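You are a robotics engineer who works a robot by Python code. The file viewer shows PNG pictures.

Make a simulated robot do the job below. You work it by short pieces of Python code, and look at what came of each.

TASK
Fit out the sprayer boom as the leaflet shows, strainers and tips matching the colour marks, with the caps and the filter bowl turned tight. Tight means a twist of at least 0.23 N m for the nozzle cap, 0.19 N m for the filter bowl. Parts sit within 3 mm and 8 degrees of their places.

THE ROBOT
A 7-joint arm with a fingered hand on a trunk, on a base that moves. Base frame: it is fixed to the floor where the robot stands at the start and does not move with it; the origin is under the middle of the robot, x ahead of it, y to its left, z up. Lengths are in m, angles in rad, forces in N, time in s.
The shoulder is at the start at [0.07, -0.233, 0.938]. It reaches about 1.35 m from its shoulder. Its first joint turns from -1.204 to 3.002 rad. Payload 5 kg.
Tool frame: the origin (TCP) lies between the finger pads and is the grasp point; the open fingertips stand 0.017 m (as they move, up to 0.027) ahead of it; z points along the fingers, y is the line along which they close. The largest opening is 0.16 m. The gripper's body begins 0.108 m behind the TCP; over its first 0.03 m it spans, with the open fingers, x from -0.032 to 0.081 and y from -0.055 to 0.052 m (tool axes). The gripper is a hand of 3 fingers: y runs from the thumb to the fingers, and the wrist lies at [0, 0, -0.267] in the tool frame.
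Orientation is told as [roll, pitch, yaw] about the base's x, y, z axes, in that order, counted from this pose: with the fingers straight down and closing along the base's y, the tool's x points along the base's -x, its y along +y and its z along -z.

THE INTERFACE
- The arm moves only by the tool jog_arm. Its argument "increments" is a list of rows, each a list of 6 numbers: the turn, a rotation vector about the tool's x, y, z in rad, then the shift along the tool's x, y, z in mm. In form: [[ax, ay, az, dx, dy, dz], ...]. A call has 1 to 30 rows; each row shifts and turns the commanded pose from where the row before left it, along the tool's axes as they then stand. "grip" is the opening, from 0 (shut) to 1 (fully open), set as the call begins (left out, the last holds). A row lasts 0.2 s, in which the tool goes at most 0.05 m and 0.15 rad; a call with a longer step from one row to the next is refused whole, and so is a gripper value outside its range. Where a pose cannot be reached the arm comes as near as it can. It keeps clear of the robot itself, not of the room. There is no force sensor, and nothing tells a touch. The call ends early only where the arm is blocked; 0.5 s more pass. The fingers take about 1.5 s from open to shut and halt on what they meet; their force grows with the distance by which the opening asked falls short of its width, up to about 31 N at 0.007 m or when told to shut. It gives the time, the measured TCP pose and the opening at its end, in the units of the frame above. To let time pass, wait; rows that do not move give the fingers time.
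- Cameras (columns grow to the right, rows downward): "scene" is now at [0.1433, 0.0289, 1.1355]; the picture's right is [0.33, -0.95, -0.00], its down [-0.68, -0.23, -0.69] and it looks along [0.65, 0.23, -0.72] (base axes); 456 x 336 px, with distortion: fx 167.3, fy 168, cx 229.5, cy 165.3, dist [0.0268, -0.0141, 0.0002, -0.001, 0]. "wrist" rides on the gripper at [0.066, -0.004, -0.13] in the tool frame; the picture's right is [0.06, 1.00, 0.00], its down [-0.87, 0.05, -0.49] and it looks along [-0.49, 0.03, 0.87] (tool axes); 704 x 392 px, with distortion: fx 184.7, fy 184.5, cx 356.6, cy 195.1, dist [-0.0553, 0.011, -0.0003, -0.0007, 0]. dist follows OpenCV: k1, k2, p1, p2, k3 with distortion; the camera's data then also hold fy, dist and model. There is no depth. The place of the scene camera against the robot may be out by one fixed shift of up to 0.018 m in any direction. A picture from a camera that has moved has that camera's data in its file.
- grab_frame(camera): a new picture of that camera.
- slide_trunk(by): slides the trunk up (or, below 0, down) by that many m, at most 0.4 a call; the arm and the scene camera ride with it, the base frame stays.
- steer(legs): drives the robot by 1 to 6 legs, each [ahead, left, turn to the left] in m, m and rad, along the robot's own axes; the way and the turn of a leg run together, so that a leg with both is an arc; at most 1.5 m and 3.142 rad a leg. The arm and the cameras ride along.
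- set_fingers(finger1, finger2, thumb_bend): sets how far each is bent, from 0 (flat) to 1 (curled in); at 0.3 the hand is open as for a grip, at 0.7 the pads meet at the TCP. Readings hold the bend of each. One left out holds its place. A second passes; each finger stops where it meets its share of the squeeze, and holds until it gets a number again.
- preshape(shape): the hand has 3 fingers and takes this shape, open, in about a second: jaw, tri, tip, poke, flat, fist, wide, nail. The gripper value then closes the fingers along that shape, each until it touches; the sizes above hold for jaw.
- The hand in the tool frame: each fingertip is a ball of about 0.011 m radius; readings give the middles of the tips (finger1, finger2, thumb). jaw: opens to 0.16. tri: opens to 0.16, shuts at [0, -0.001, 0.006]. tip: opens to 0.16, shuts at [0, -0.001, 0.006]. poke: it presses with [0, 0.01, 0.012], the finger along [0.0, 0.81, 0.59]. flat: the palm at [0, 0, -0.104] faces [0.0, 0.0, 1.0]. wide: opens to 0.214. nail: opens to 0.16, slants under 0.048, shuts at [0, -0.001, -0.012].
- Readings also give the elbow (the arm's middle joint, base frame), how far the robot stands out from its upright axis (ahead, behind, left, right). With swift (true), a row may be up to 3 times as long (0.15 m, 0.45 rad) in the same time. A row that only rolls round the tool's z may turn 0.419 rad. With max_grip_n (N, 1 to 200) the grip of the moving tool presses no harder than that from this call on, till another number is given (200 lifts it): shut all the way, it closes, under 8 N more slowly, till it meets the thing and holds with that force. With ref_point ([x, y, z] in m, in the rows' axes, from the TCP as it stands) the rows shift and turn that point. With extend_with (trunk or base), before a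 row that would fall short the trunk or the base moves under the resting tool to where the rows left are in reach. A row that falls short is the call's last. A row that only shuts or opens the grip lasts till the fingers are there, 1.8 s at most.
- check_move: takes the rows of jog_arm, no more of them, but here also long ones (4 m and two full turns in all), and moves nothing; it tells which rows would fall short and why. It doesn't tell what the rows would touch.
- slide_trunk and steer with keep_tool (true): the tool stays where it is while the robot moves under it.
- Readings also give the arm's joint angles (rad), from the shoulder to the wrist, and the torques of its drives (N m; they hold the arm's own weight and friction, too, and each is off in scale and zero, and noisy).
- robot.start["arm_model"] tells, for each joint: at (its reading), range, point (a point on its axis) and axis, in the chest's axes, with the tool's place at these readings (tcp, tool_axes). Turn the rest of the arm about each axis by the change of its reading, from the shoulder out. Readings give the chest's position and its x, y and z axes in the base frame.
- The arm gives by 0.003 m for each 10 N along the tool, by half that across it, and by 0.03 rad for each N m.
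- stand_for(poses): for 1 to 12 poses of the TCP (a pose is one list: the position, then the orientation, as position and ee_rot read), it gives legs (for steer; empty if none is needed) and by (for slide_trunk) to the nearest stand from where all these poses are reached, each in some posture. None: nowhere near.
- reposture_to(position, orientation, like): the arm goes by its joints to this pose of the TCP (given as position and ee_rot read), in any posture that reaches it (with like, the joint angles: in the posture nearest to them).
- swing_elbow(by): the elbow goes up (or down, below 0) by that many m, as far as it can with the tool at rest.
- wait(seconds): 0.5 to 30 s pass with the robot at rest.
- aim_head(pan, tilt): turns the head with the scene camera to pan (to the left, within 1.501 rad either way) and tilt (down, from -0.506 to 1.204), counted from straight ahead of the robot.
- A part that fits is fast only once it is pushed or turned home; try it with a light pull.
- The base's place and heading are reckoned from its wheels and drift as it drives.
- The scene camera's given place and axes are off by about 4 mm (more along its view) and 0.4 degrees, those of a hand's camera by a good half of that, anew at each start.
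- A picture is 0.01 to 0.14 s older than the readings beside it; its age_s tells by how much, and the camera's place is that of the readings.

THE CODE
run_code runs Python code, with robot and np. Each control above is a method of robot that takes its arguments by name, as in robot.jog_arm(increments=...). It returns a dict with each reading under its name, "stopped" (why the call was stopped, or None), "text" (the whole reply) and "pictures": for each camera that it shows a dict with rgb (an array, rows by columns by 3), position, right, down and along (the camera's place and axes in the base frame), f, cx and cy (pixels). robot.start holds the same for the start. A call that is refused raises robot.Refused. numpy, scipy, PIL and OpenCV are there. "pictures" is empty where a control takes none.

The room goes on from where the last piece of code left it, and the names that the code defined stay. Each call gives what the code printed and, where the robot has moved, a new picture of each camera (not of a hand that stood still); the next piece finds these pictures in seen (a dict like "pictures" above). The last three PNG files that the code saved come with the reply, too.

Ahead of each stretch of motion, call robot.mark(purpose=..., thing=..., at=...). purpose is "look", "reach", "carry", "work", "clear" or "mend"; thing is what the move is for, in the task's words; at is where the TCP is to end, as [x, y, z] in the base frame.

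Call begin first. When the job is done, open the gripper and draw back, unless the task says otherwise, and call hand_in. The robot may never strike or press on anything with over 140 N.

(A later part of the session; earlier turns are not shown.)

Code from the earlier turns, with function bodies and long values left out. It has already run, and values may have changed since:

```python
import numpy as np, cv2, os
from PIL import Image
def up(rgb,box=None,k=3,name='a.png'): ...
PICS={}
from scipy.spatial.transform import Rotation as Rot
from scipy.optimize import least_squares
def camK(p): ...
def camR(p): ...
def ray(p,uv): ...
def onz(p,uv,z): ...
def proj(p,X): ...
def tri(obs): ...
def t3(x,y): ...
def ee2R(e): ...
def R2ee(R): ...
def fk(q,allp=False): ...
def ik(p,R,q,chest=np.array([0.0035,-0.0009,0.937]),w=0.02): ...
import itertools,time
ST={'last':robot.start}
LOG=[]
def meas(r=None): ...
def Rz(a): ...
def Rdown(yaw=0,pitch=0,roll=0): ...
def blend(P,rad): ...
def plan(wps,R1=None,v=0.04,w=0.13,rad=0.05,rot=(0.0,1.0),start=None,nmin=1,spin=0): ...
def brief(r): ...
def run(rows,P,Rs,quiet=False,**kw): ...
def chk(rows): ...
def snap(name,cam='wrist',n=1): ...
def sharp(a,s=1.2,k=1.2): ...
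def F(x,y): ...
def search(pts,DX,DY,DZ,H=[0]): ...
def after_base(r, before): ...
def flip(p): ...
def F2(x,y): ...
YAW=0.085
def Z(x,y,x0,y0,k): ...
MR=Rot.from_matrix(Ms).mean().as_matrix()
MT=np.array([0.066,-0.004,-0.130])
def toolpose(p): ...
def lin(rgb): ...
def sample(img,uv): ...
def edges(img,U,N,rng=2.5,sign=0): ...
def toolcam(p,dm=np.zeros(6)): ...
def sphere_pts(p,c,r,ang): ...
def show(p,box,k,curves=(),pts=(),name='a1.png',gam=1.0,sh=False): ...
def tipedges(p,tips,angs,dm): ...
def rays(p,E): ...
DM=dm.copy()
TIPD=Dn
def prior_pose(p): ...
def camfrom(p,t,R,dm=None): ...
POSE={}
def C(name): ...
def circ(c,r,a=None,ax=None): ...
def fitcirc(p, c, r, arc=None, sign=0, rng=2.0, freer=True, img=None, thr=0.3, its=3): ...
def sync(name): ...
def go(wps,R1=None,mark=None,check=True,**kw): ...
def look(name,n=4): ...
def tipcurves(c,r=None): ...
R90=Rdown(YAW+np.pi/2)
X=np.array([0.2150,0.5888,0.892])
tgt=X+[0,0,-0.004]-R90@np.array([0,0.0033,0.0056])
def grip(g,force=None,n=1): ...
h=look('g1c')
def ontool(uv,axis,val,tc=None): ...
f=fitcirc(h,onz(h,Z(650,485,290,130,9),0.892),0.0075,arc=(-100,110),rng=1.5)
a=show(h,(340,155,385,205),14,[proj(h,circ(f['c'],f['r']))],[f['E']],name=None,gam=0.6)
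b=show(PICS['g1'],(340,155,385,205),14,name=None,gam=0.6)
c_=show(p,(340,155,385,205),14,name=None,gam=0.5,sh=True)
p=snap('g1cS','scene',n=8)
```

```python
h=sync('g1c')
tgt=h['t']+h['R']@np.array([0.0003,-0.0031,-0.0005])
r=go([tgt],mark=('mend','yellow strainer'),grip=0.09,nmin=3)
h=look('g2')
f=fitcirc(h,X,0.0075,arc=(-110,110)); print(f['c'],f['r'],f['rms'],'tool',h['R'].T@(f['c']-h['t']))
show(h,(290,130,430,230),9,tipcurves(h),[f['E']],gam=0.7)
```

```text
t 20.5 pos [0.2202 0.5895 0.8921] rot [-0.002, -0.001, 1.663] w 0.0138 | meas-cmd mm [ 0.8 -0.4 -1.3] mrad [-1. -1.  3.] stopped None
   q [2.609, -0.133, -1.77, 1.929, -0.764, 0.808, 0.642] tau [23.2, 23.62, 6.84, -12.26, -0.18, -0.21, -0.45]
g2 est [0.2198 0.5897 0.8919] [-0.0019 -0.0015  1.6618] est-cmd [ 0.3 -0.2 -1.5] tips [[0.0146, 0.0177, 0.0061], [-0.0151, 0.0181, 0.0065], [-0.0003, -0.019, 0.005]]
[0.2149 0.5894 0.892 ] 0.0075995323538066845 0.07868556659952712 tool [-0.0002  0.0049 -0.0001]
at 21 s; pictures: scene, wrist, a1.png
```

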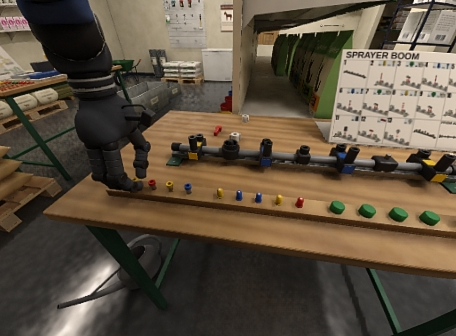

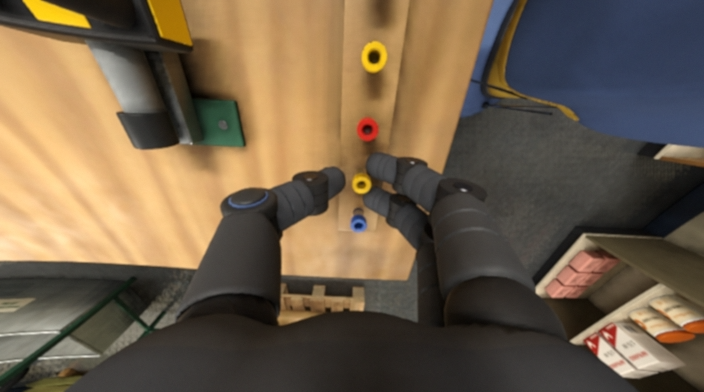

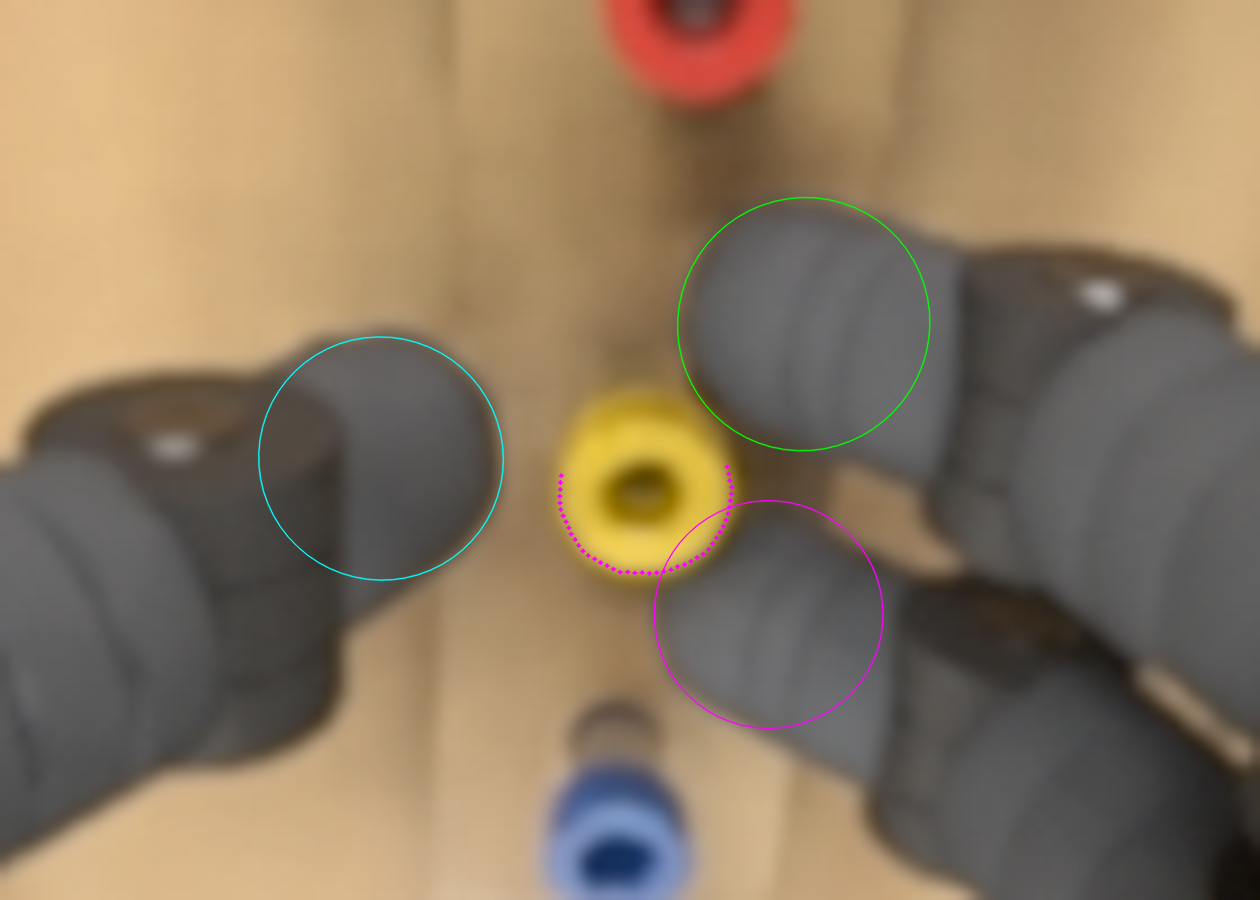

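```python
h=sync('g2')
r=go([h['t']+[0,0,0.002]],mark=('reach','yellow strainer'),nmin=1)
h=look('g3')
f=fitcirc(h,X,0.0075,arc=(-110,110)); print(f['c'],f['r'],f['rms'],'tool',h['R'].T@(f['c']-h['t']))
a=show(h,(335,150,390,215),12,name=None,gam=0.6)
r=grip(0,6)
h=look('g3c',8)
f=fitcirc(h,f['c'],0.0075,arc=(-100,110),rng=1.5); print(f['c'],f['r'],f['rms'],'tool',h['R'].T@(f['c']-h['t']),ontool(f['uv'],0,-0.0003))
b=show(h,(335,150,390,215),12,name=None,gam=0.6)
Image.fromarray(np.hstack([a,b])).save('a1.png')
```

```text
t 21.0 pos [0.2184 0.5901 0.894 ] rot [-0.003, -0.001, 1.663] w 0.0138 | meas-cmd mm [-1.4  0.4  0.1] mrad [-0. -1.  1.] stopped None
   q [2.609, -0.133, -1.768, 1.927, -0.764, 0.81, 0.642] tau [23.75, 23.59, 6.82, -12.49, -0.22, -0.06, -0.49]
g3 est [0.2186 0.5903 0.8939] [-0.0011 -0.0016  1.6615] est-cmd [-1.2  0.6  0. ] tips [[0.0146, 0.0177, 0.0061], [-0.0151, 0.0181, 0.0065], [-0.0003, -0.019, 0.005]]
[0.2139 0.5898 0.892 ] 0.0077311080220986966 0.0802719637464074 tool [0.0001 0.0047 0.0019]
t 22.3 pos [0.2184 0.59   0.8939] rot [0.0, 0.0, 1.66] w 0.0012 | meas-cmd mm [-1.4  0.3 -0. ] mrad [-2.  2. -2.] stopped None
   q [2.609, -0.133, -1.768, 1.927, -0.764, 0.81, 0.642] tau [23.71, 23.16, 7.17, -12.16, -0.2, -0.2, -0.47]
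   tips [[0.0147, 0.0123, 0.0059], [-0.0146, 0.0094, 0.0062], [0.0004, -0.0121, 0.0047]] [0.69, 0.7, 0.7]
g3c est [0.2186 0.5902 0.8938] [ 0.0005 -0.001   1.66  ] est-cmd [-1.2  0.5 -0.1] tips [[0.0147, 0.0123, 0.0059], [-0.0146, 0.0094, 0.0062], [0.0004, -0.0121, 0.0047]]
[0.2135 0.5901 0.892 ] 0.007496781807874981 0.22738904458895126 tool [-0.0004  0.0051  0.0018] [-0.0003  0.0051  0.0017]
at 22 s; pictures: scene, wrist, a1.png
```

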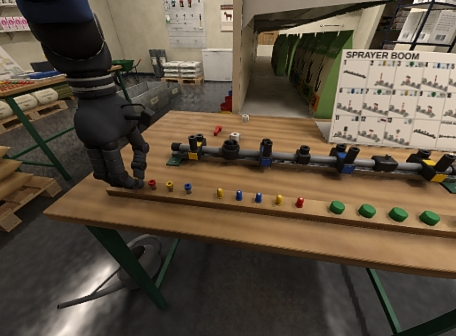

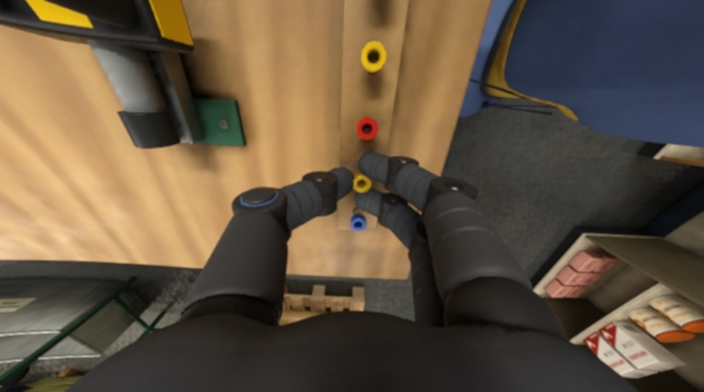

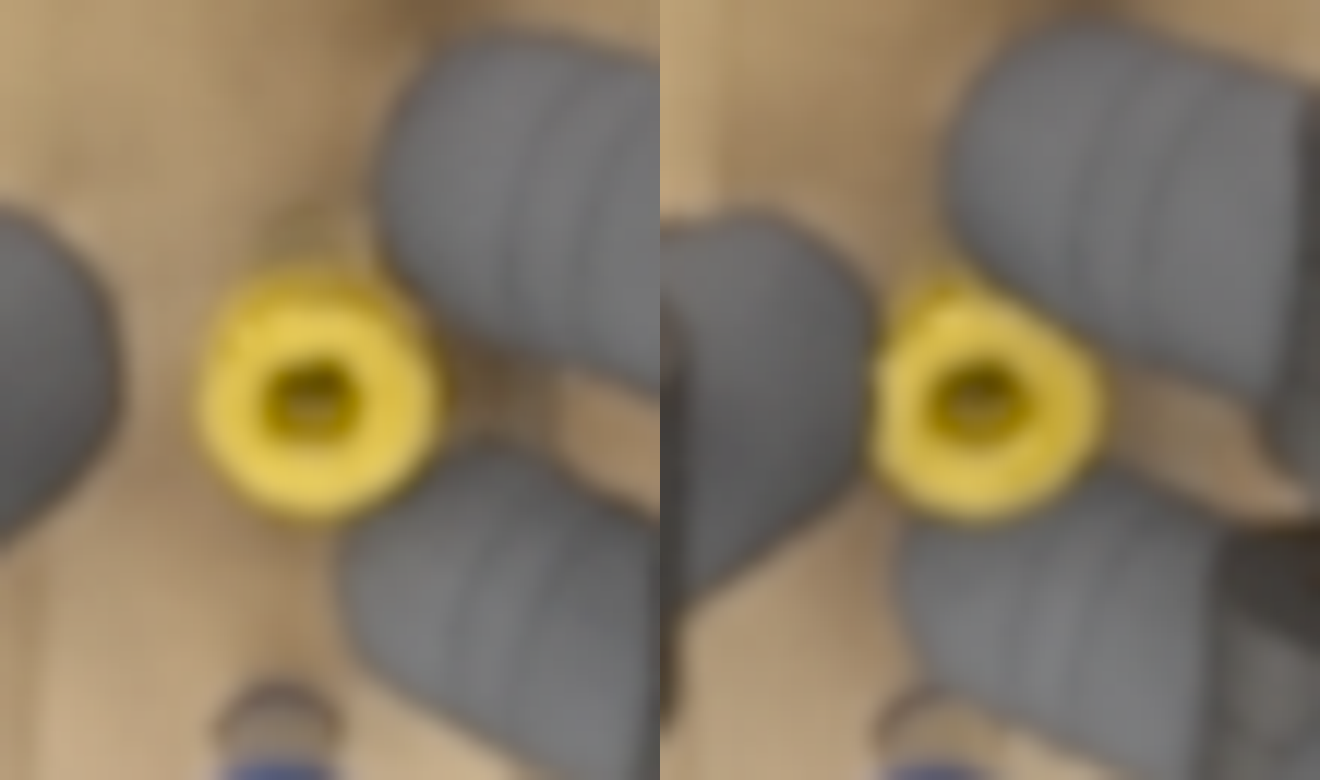

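```python
h=sync('g3c')
r=go([h['t']+[0,0,0.05]],mark=('carry','yellow strainer'),v=0.012)
h=look('l1',8)
show(h,(290,130,430,230),9,gam=0.7)
p=snap('l1S','scene',n=8); show(p,(80,120,200,210),10,name='a2.png',gam=0.7,sh=True)
```

```text
t 23.9 pos [0.2184 0.5879 0.9459] rot [-0.001, 0.0, 1.66] w 0.0006 | meas-cmd mm [-0.2 -2.3  2.1] mrad [-1. -2. -0.] stopped None
   q [2.665, -0.106, -1.756, 1.88, -0.782, 0.904, 0.604] tau [22.57, 22.75, 6.27, -13.69, -0.22, -0.11, -0.47]
l1 est [0.2192 0.5888 0.9455] [-0.0007 -0.0012  1.6601] est-cmd [ 0.6 -1.4  1.7] tips [[0.0147, 0.0123, 0.0059], [-0.0147, 0.0105, 0.0055], [-0.0001, -0.0109, 0.0048]]
at 24 s; pictures: scene, wrist, a1.png, a2.png
```

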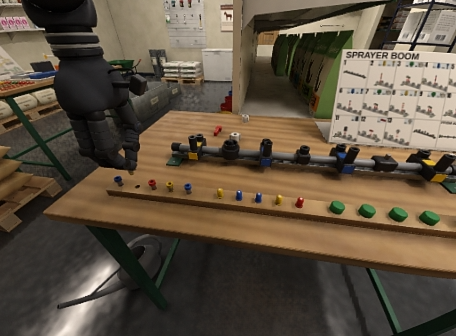

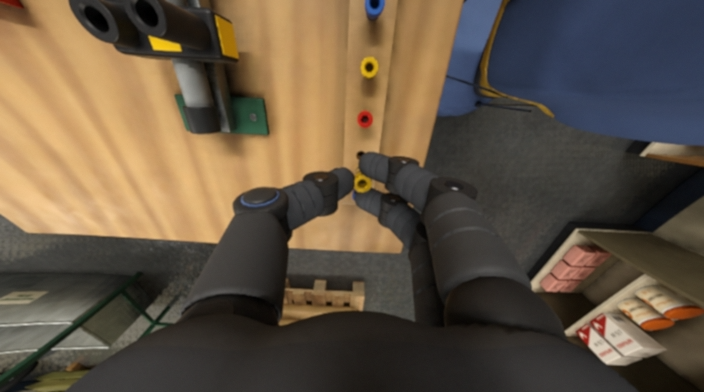

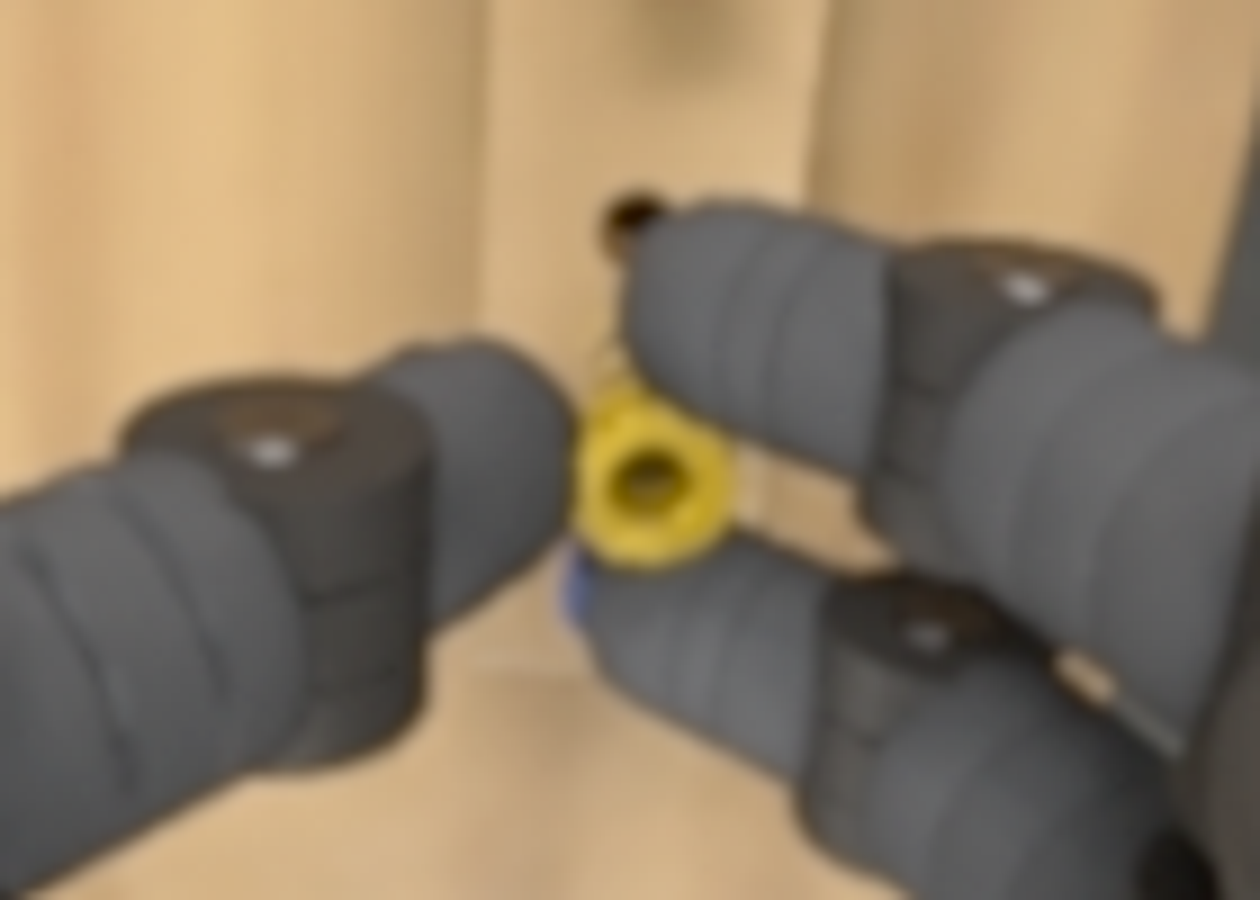

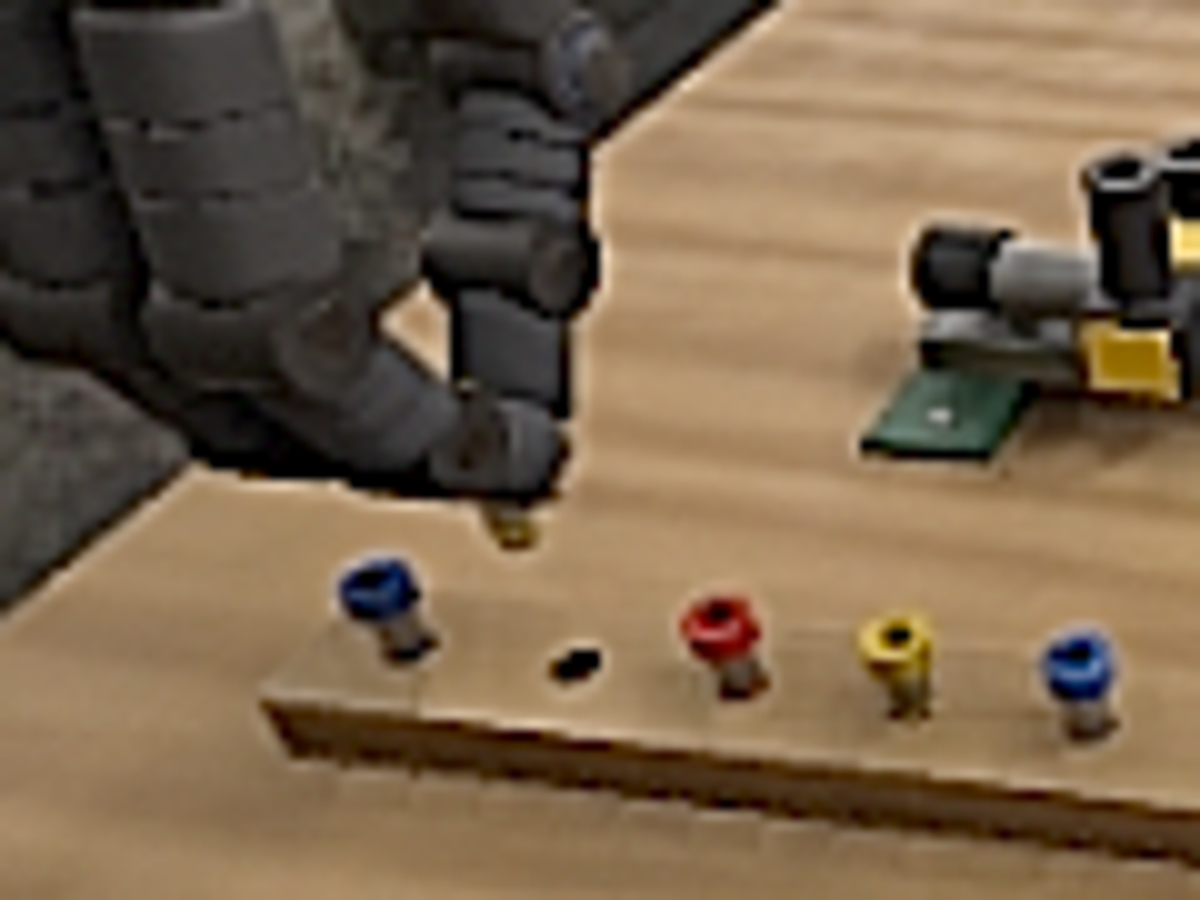

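```python
h=sync('l1')
r=go([[0.25,0.57,0.995],[0.338,0.499,0.99]],R90,mark=('carry','yellow strainer'),v=0.035)
h=look('n1a',8)
show(h,(220,60,440,220),6.4,gam=0.6)
p=snap('n1aS','scene',n=8); show(p,(140,100,260,190),10,name='a2.png',gam=0.7,sh=True)
```

```text
t 26.4 pos [0.3358 0.4977 0.9895] rot [-0.003, 0.006, 1.654] w 0.0006 | meas-cmd mm [-2.2 -1.3 -0.5] mrad [-6. -3. -2.] stopped None
   q [2.707, 0.0, -1.969, 1.824, -0.803, 0.991, 0.335] tau [24.76, 17.85, 5.48, -14.29, -0.29, -0.16, -0.4]
n1a est [0.3359 0.498  0.9892] [-0.0022  0.0057  1.6533] est-cmd [-2.1 -1.  -0.8] tips [[0.0147, 0.0123, 0.0059], [-0.0147, 0.0105, 0.0055], [-0.0001, -0.0109, 0.0048]]
at 26 s; pictures: scene, wrist, a1.png, a2.png
```

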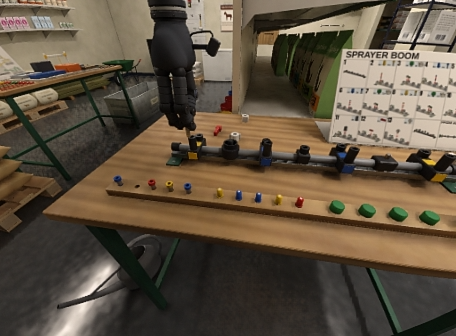

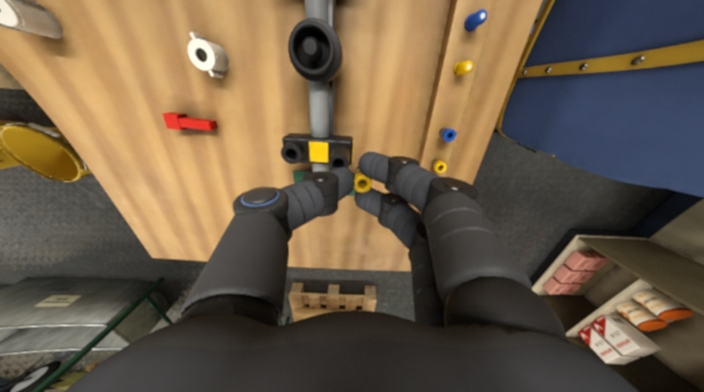

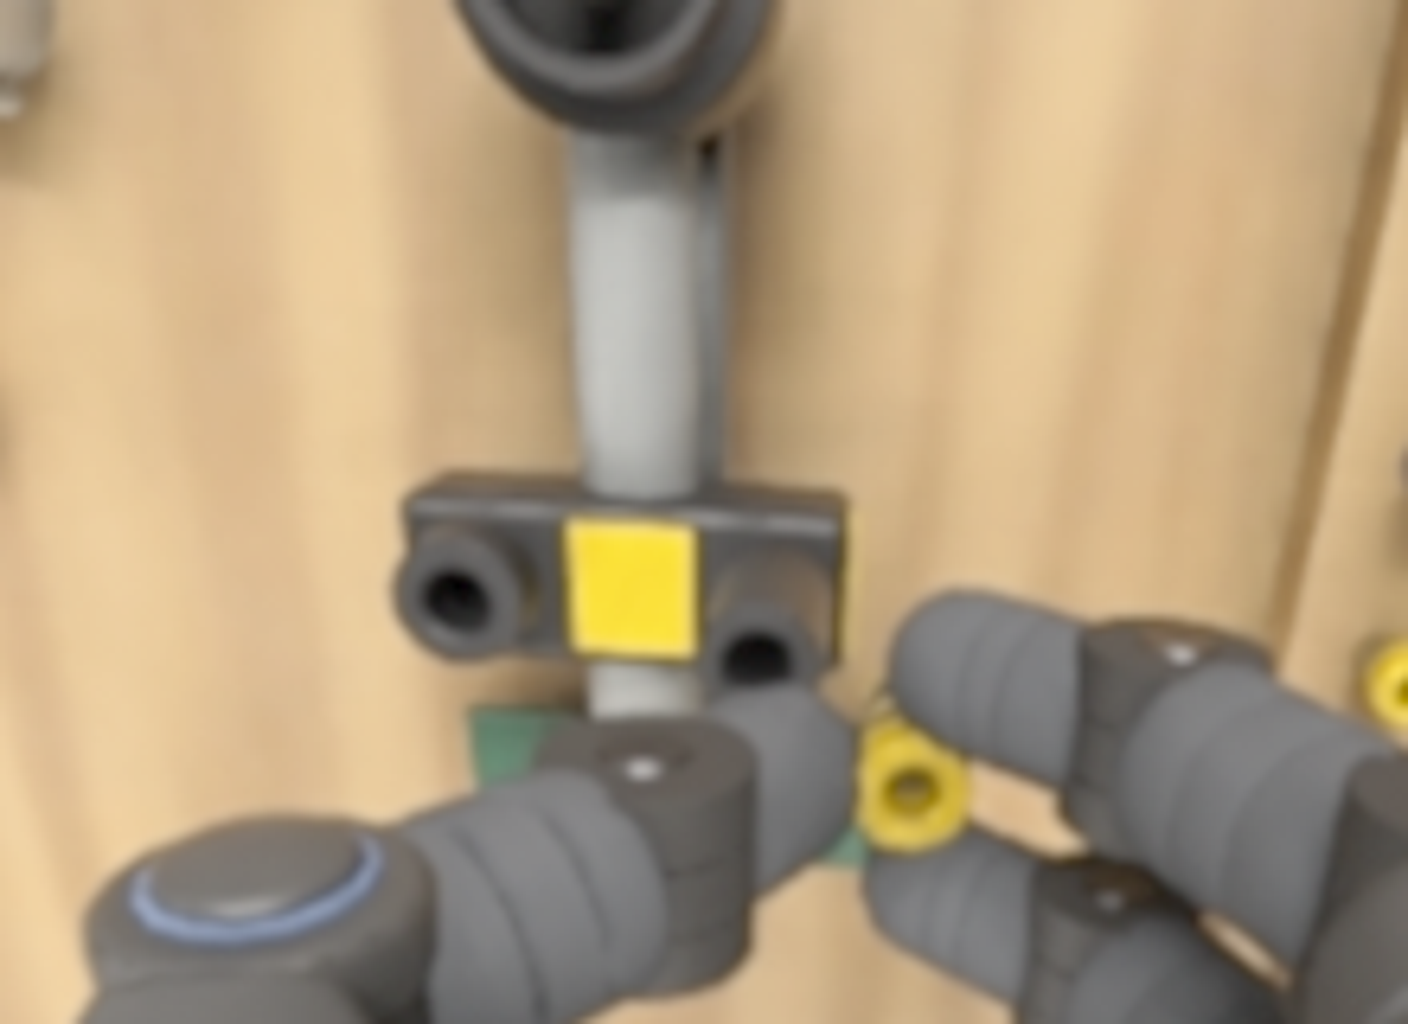

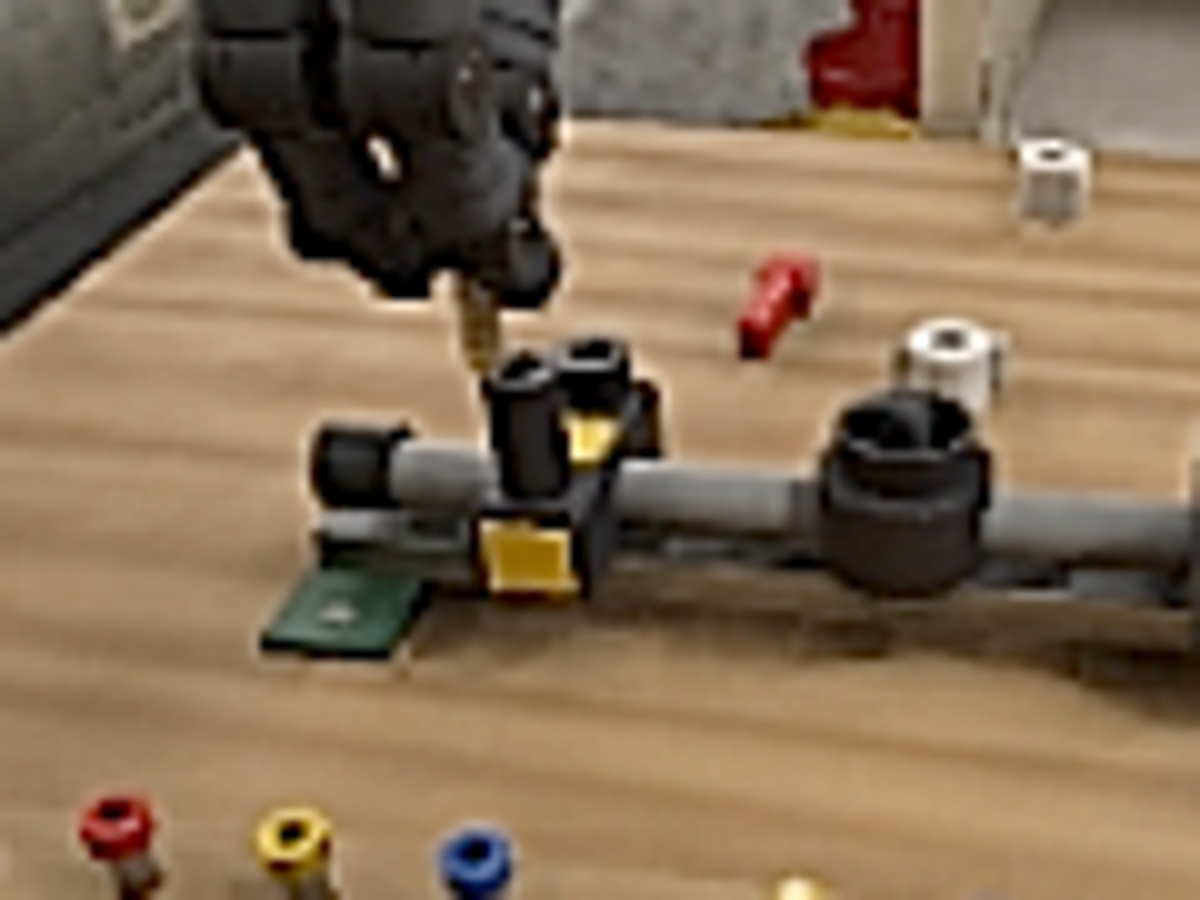

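```python
def rect(p,X,half,res=0.0002,yaw=0):
    n=int(round(half/res)); g=np.arange(-n,n+1)*res; gx,gy=np.meshgrid(g,g)
    W=np.stack([gx,gy,0*gx],-1).reshape(-1,3)@Rz(yaw).T+X
    if (((W-p['position'])@np.array(p['along']))<0.02).any(): return None,None
    U=proj(p,W).reshape(2*n+1,2*n+1,2).astype(np.float32)
    im=cv2.remap(p['rgb'].astype(np.float32),U[...,0],U[...,1],cv2.INTER_CUBIC,borderMode=cv2.BORDER_REPLICATE)
    H,Wd=p['rgb'].shape[:2]
    return im,(U[...,0]>=0)&(U[...,0]<Wd-1)&(U[...,1]>=0)&(U[...,1]<H-1)
def templ(spec,blur,res=0.0002):
    kind=spec[0]; ro=spec[2]; n=int(round(ro/res)); g=np.arange(-n,n+1)*res; gx,gy=np.meshgrid(g,g)
    rr=np.hypot(gx,gy) if kind!='sq' else np.maximum(abs(gx),abs(gy))
    T=np.clip((rr-spec[1])/res+0.5,0,1).astype(np.float32)
    if kind in('sq','dot'): T=1-T
    return cv2.GaussianBlur(T,(0,0),blur/res,borderType=cv2.BORDER_REPLICATE),(rr<=ro).astype(np.float32)
def chan(im,spec):
    ch=spec[3] if len(spec)>3 else 'v'
    if ch=='v': return im.max(2)
    if ch=='g': return im.mean(2)
    if ch=='y': return im[...,0]-im[...,2]
    if ch=='b': return im[...,2]-im[...,0]
    if ch=='gr': return im[...,1]-im[...,0]
def find(p,X,spec,search=0.004,res=0.0002):
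    X=np.array(X,float); yaw=YAW if spec[0]=='sq' else 0
    u=proj(p,X)[0]; H,W=p['rgb'].shape[:2]
    dep=(X-p['position'])@np.array(p['along'])
    if dep<0.05 or not(6<u[0]<W-7 and 6<u[1]<H-7): return None
    im,ok=rect(p,X,spec[2]+search,res,yaw)
    if im is None: return None
    T,Mk=templ(spec,dep/p['f']*0.9,res)
    S=cv2.matchTemplate(np.ascontiguousarray(chan(im,spec)),T,cv2.TM_CCOEFF_NORMED,mask=Mk); S=np.nan_to_num(S,posinf=0,neginf=0)
    j,i=np.unravel_index(S.argmax(),S.shape); n=S.shape[0]
    if not(0<i<n-1 and 0<j<n-1): return None
    di=0.5*(S[j,i-1]-S[j,i+1])/(S[j,i-1]-2*S[j,i]+S[j,i+1]); dj=0.5*(S[j-1,i]-S[j+1,i])/(S[j-1,i]-2*S[j,i]+S[j+1,i])
    Y=X+Rz(yaw)@np.array([(i+di-(n-1)/2)*res,(j+dj-(n-1)/2)*res,0])
    m=T.shape[0]; patch=im[j:j+m,i:i+m]
    if ok[j:j+m,i:i+m][Mk>0].mean()<0.97: return None
    return dict(X=Y,uv=proj(p,Y)[0],score=float(S[j,i]),patch=patch)
STR=('ring',0.0034,0.0062,'v'); TUBE=('ring',0.0055,0.0088,'g'); CAP=('ring',0.0062,0.011,'g'); SCREW=('dot',0.0035,0.0065,'g')
ex=np.array([np.cos(YAW),np.sin(YAW),0]); ey=np.array([-np.sin(YAW),np.cos(YAW),0])
h=C('n1a'); Zn=lambda x,y:Z(x,y,220,60,6.4)
LM={}
LM['n1b']=[tri([(h,Zn(457,597)),(C('h1'),Z(262,115,40,0,6))])[0],TUBE]
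LM['n1f']=[tri([(h,Zn(756,658)),(C('h1'),Z(548,85,40,0,6))])[0],TUBE]
LM['lab1']=[onz(h,Zn(633,588),0.898),('sq',0.012,0.0145,'y')]
LM['screwL']=[tri([(C('h1'),Z(1228,703,40,0,6)),(C('g1'),(219,123))])[0],SCREW]
LM['capC']=[tri([(h,(201,55)),(C('m1'),F2(617,303))])[0],CAP]
for k,x in [('sB0',[0.2105,0.631,0.892]),('sR',[0.218,0.5461,0.892]),('sY1',[0.222,0.504,0.892]),('sB1',[0.2255,0.462,0.892])]: LM[k]=[np.array(x),STR]
LM['n2f']=[np.array([0.3696,0.3007,0.9364]),TUBE]; LM['n2b']=[np.array([0.4256,0.3056,0.9106]),TUBE]
LM['n4f']=[np.array([0.4014,-0.0981,0.9376]),TUBE]; LM['n4b']=[np.array([0.4571,-0.0929,0.912]),TUBE]
LM['n3f']=[onz(C('m0'),F2(512,660),0.937),TUBE]; LM['n3b']=[onz(C('m0'),F2(552,554),0.911),TUBE]
LM['gp']=[tri([(C('m0'),F2(391,583)),(C('m1'),F2(832,406))])[0],TUBE]
LM['lab4']=[tri([(C('m0'),F2(861,628)),(C('m1'),F2(1181,431))])[0],('sq',0.012,0.0145,'y')]
LM['screwR']=[np.array([0.3983,-0.1658,0.8545]),SCREW]
LM['capA']=[tri([(C('leaf'),F(1088,1047)),(C('m0'),F2(1015,508))])[0],CAP]
LM['capD']=[tri([(C('w0'),(577.5,96.5)),(C('m1'),F2(657,207))])[0],CAP]
for k,v in LM.items(): print(k,v[0])
OBS={}
def track(name,keys=None,thr=0.85,search=0.005,verbose=True):
    c=C(name); out=[]
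    for k in (keys or list(LM)):
        f=find(c,LM[k][0],LM[k][1],search)
        if f and f['score']>thr: OBS[(name,k)]=f['uv']; out.append((k,f))
        else: OBS.pop((name,k),None)
    if verbose: print(name,' '.join('%s:%.2f(%.1f,%.1f)'%(k,f['score'],*((f['X']-LM[k][0])[:2]*1000)) for k,f in out))
    return out
def sheet(res,name='a1.png'):
    rows_=[]
    for nm,out in res:
        row=np.zeros((112,1400,3),np.uint8); cv2.putText(row,nm,(2,60),0,0.5,(255,255,255))
        for i,(k,f) in enumerate(out[:13]):
            a=cv2.resize((255*(np.clip(f['patch'],0,255)/255)**0.6).astype(np.uint8),(96,96)); row[16:,60+i*100:156+i*100]=a; cv2.putText(row,k,(62+i*100,12),0,0.45,(255,255,255))
        rows_.append(row)
    Image.fromarray(np.vstack(rows_)).save(name)
res=[(n,track(n,thr=0.8)) for n in ['w0','leaf','m0','m1','h1','g1','g2','g3','l1','n1a']]; sheet(res)
```

```text
n1b [0.4095 0.5052 0.9174]
n1f [0.3546 0.5003 0.9408]
lab1 [0.3812 0.504  0.898 ]
screwL [0.3467 0.5679 0.849 ]
capC [0.5216 0.4192 0.8753]
sB0 [0.2105 0.631  0.892 ]
sR [0.218  0.5461 0.892 ]
sY1 [0.222 0.504 0.892]
sB1 [0.2255 0.462  0.892 ]
n2f [0.3696 0.3007 0.9364]
n2b [0.4256 0.3056 0.9106]
n4f [ 0.4014 -0.0981  0.9376]
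n4b [ 0.4571 -0.0929  0.912 ]
n3f [0.3876 0.104  0.937 ]
n3b [0.4438 0.1098 0.911 ]
gp [0.4062 0.2057 0.915 ]
lab4 [ 0.4328 -0.0948  0.902 ]
screwR [ 0.3983 -0.1658  0.8545]
capA [ 0.537  -0.2374  0.8726]
capD [0.7036 0.4139 0.8718]
w0 capD:0.99(-0.4,0.8)
leaf capA:1.00(0.2,0.1)
m0 capC:0.98(-1.4,-0.3) n4f:0.97(4.3,0.6) n3f:0.98(0.4,-0.7) n3b:0.95(0.5,-0.9) gp:0.95(1.0,0.5) lab4:0.96(-0.1,0.6) capA:0.96(1.0,-0.3)
m1 capC:0.97(-1.3,0.4) sB0:0.98(-2.1,-0.6) sR:0.98(-2.2,0.0) sY1:0.96(-2.7,0.1) sB1:0.97(-2.1,0.2) n2f:0.99(2.1,1.3) n2b:0.99(3.7,1.5) gp:0.99(2.6,-1.8) lab4:0.92(0.2,0.4) capA:0.95(3.0,-2.9)
h1 n1b:0.94(0.6,1.2) screwL:0.89(0.2,0.3) sB0:0.98(1.0,-1.0) sR:0.99(0.9,-0.7) sY1:0.99(0.5,-0.3)
g1 screwL:0.87(0.3,1.1) sB0:0.98(0.3,-0.0) sR:0.99(0.3,0.4) sY1:0.99(-0.2,0.8)
g2 screwL:0.91(-0.0,1.4) sB0:0.98(0.4,-0.8) sR:0.98(0.3,0.5) sY1:0.99(-0.1,1.1)
g3 screwL:0.86(-1.1,2.0) sB0:0.98(-0.7,0.0) sR:0.99(-0.7,0.7) sY1:0.98(-1.0,1.1)
l1 n1b:0.94(-1.9,1.5) screwL:0.85(-3.0,-0.4) sR:0.99(-0.6,-0.8) sY1:0.99(-1.1,-0.3)
n1a n1b:0.96(-0.5,-0.9) n1f:0.90(-0.5,-1.2) lab1:0.97(0.2,0.4) capC:1.00(0.4,-0.5) sY1:0.98(-0.5,-1.4) sB1:0.98(-0.6,-1.7)
at 26 s; pictures: a1.png
```

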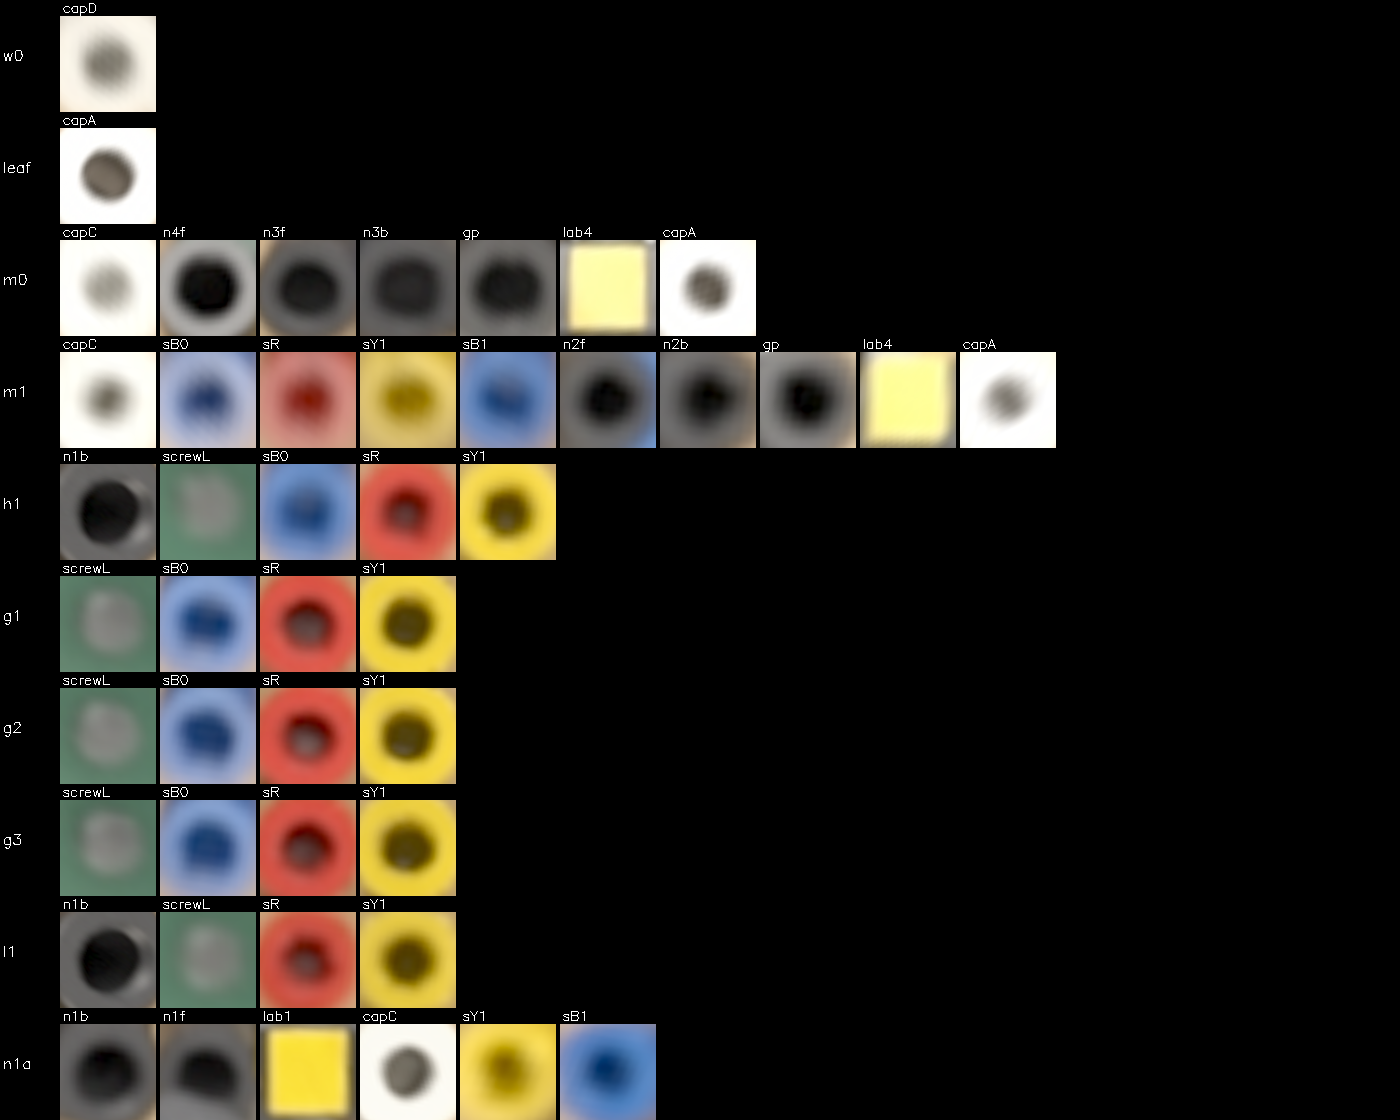

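```python
STAND={'w0':0,'leaf':0,'m0':0}; CURST=[1]; SOFF={0:np.zeros(3),1:np.zeros(3)}
for n in PICS: STAND.setdefault(n,1)
def raw_prior(p):
    t1,R1=toolpose(p); t2,R2=meas(p['r'])
    return (t1+t2)/2,Rot.from_matrix([R1,R2]).mean().as_matrix()
def app(o,t,R):
    c=np.array([0.35,0.2,0]); Q=Rz(o[2]); return Q@(t-c)+c+[o[0],o[1],0],Q@R
def C(name):
    p=PICS[name]; STAND.setdefault(name,CURST[0])
    t,R=POSE.get(name) or app(SOFF[STAND[name]],*raw_prior(p)); return camfrom(p,t,R)
GROUPS=[['sB0','sR','sY1','sB1'],['n1f','n2f','n3f','n4f'],['n1b','n2b','n3b','n4b'],['lab1','lab2','lab3','lab4'],['capA','capB','capC','capD'],['screwL','screwR']]
SIG={'screwL':0.5,'screwR':0.5}
def rv2R(v):
    return cv2.Rodrigues(np.array(v,float))[0]
def ba(fixdm=False,verbose=True):
    global DM
    names=sorted({n for n,k in OBS}); keys=sorted({k for n,k in OBS}); sts=[k for k in SOFF if k!=1]
    ni={n:i for i,n in enumerate(names)}; ki={k:i for i,k in enumerate(keys)}
    raw={n:raw_prior(PICS[n]) for n in names}
    byn={n:([ki[k] for (m,k) in OBS if m==n],np.array([OBS[(m,k)] for (m,k) in OBS if m==n]),np.array([SIG.get(k,0.3) for (m,k) in OBS if m==n])) for n in names}
    X0=np.array([LM[k][0] for k in keys]); N=len(names); K=len(keys); o0=6+3*len(sts)
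    def unpack(x):
        so={1:np.zeros(3)}; so.update({s_:x[6+3*i:9+3*i] for i,s_ in enumerate(sts)})
        return x[:6],so,x[o0:o0+6*N].reshape(N,6),x[o0+6*N:].reshape(K,3)
    def pose(n,so,d):
        t,R=app(so[STAND[n]],*raw[n]); return t+d[:3],rv2R(d[3:])@R
    def f(x,detail=False):
        dm,so,D,X=unpack(x); out=[]; Rm=rv2R(dm[3:])@MR; det={}
        for n in names:
            t,R=pose(n,so,D[ni[n]]); idx,uv,sg=byn[n]; p=PICS[n]
            c=(X[idx]-(t+R@(MT+dm[:3])))@(R@Rm); a=c[:,0]/c[:,2]; b=c[:,1]/c[:,2]; k1,k2,p1,p2,k3=p['dist']; r2=a*a+b*b; g=1+k1*r2+k2*r2*r2
            e=np.stack([p['f']*(a*g+2*p1*a*b+p2*(r2+2*a*a))+p['cx'],p['fy']*(b*g+p1*(r2+2*b*b)+2*p2*a*b)+p['cy']],1)-uv
            det[n]=(idx,e); out.append((e/sg[:,None]).ravel())
        if detail: return det
        out.append((D/[.0008,.0008,.0008,.0015,.0015,.0015]).ravel())
        for s_ in sts: out.append(so[s_]/[.008,.008,.015])
        Rr=rv2R(dm[3:]); o=MT+dm[:3]
        for c,d in TIPD: out.append((np.linalg.norm(np.cross(c-o,d[::3]@Rr.T),axis=1)-0.0108)*1000/0.9)
        out.append(np.r_[dm[:3]/0.0025,dm[3:]/0.004])
        for G in GROUPS:
            z=np.array([X[ki[k],2] for k in G if k in ki])
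            if len(z)>1: out.append((z-z.mean())/0.0003)
        for i in '1234':
            if all(k in ki for k in('n%sf'%i,'n%sb'%i)):
                d=X[ki['n%sb'%i]]-X[ki['n%sf'%i]]; out.append([(d@ey)/0.0003])
                if 'lab'+i in ki: out.append([((X[ki['lab'+i]]-X[ki['n%sf'%i]])@ey)/0.0003])
        out.append(((X-X0)/0.01).ravel())
        return np.concatenate(out)
    x0=np.r_[DM,np.concatenate([SOFF[s_] for s_ in sts]),np.zeros(6*N),X0.ravel()]
    sol=least_squares(f,x0,loss='soft_l1',f_scale=1.5,x_scale=0.001,max_nfev=25)
    dm,so,D,X=unpack(sol.x); DM=dm.copy(); SOFF.update(so)
    for n in names: POSE[n]=pose(n,so,D[ni[n]])
    for k in keys: LM[k][0]=X[ki[k]].copy()
    cov=np.linalg.inv(sol.jac.T@sol.jac); sd=np.sqrt(np.diag(cov))
    det=f(sol.x,True); print('DM',DM*1000,'sd',sd[:6]*1000,'SOFF',{k:np.round(v*1000,1) for k,v in SOFF.items()},'rms px',np.sqrt(np.mean(np.concatenate([e.ravel() for _,e in det.values()])**2)))
    if verbose:
        for n in names[:] : print(' ',n,np.round(D[ni[n]]*1000,1),' '.join('%s(%.1f,%.1f)'%(keys[i],*e) for i,e in zip(*det[n]) if np.abs(e).max()>0.45))
        for k in keys: print(' ',k,LM[k][0],np.round(sd[o0+6*N+3*ki[k]:][:3]*1000,1))
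for n in ['h1','l1']:
    c=C(n); f=find(c,LM['n1f'][0],('ring',0.0055,0.0072,'g'),0.005); print(n,f and (f['score'],f['X']))
    if f: OBS[(n,'n1f')]=f['uv']
c=C('n1a'); f=fitcirc(c,LM['n1f'][0]+[-.0005,-.001,0],0.0055,arc=[(-180,-70),(70,175)],sign=1); print(f['c'],f['r'],f['rms']); OBS[('n1a','n1f')]=f['uv']
f2=fitcirc(c,LM['n1b'][0],0.0055,sign=1); print(f2['c'],f2['r'],f2['rms'])
show(c,(270,125,380,195),12,[proj(c,circ(f['c'],f['r']))],[f['E'],f2['E']],gam=0.5,name='a2.png')
for n in ['m0','m1']: track(n,thr=0.9,search=0.008)
t0=time.time(); ba(); print(time.time()-t0)
```

```text
h1 None
l1 None
[0.3539 0.5003 0.9408] 0.005578564765508215 0.19343700555062884
[0.4088 0.5048 0.9174] 0.0057638754671196 0.29442026988630593
m0 capC:0.98(-1.4,-0.3) n2f:0.95(0.3,4.9) n2b:0.95(0.9,6.3) n4f:0.97(4.3,0.6) n4b:0.95(5.0,-0.4) n3f:0.98(0.4,-0.7) n3b:0.95(0.5,-0.9) gp:0.95(1.0,0.5) lab4:0.96(-0.1,0.6) screwR:0.99(5.1,1.9) capA:0.96(1.0,-0.3)
m1 capC:0.97(-1.3,0.4) sB0:0.98(-2.1,-0.6) sR:0.98(-2.2,0.0) sY1:0.96(-2.7,0.1) sB1:0.97(-2.1,0.2) n2f:0.99(2.1,1.3) n2b:0.99(3.7,1.5) n4f:0.98(6.1,-2.6) n4b:0.98(7.6,-4.8) gp:0.99(2.6,-1.8) lab4:0.92(0.2,0.4) screwR:0.96(6.4,-0.5) capA:0.95(3.0,-2.9) capD:0.97(6.4,0.7)
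DM [-1.0933  0.5915 -2.0076 -3.6886 -1.9893 -2.0567] sd [0.4287 0.2991 0.4199 1.2687 2.1525 1.8286] SOFF {0: array([-0.7, -0.5,  0.9]), 1: array([0., 0., 0.])} rms px 0.09938134900192418
  g1 [-0.4 -0.4 -0.3 -0.   0.   0.5] 
  g2 [-0.5 -0.6  0.4  0.1  0.3 -0. ] 
  g3 [ 0.6 -0.8 -0.1 -0.1 -0.1 -0.5] 
  h1 [-1.   0.5 -0.6 -0.   0.4  0.2] 
  l1 [ 0.6  0.5  0.2  0.2 -0.3 -0.6] 
  leaf [ 0.1 -0.   0.  -0.  -0.   0. ] 
  m0 [-0.3 -0.2  0.1  0.2  0.2  0.1] 
  m1 [ 0.4 -0.  -0.5 -0.2  0.3  0. ] 
  n1a [ 0.1  0.8  0.2  0.3  0.  -0.2] 
  w0 [ 0.2  0.2  0.2  0.4 -0.1 -0.4] 
  capA [ 0.5359 -0.2355  0.8755] [1.7 1.9 1. ]
  capC [0.5213 0.4192 0.8756] [1.  0.8 1. ]
  capD [0.7056 0.4117 0.8756] [1.6 1.3 1. ]
  gp [0.4075 0.2045 0.9173] [0.9 0.9 1. ]
  lab1 [0.3808 0.504  0.9018] [0.7 0.7 1.1]
  lab4 [ 0.4321 -0.0944  0.9018] [1.4 1.6 1. ]
  n1b [0.4099 0.5062 0.9154] [0.7 0.6 0.9]
  n1f [0.354  0.5017 0.9396] [0.6 0.6 0.9]
  n2b [0.4269 0.3065 0.9154] [0.9 0.8 0.9]
  n2f [0.3709 0.3018 0.9395] [0.8 0.7 0.9]
  n3b [0.4438 0.107  0.9154] [1.1 1.2 0.9]
  n3f [0.3882 0.1022 0.9395] [1.  1.2 0.9]
  n4b [ 0.4608 -0.0921  0.9155] [1.4 1.6 0.9]
  n4f [ 0.4051 -0.0967  0.9395] [1.3 1.6 0.9]
  sB0 [0.2105 0.6304 0.8919] [0.5 0.9 1. ]
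  sB1 [0.2248 0.462  0.892 ] [0.5 0.5 1. ]
  sR [0.2177 0.5461 0.8919] [0.4 0.5 1. ]
  sY1 [0.2211 0.5044 0.8918] [0.4 0.4 0.9]
  screwL [0.3408 0.5665 0.8566] [1.1 0.7 1.6]
  screwR [ 0.4027 -0.1626  0.8566] [1.5 2.1 1.6]
1.8605835437774658
at 26 s; pictures: a2.png
```

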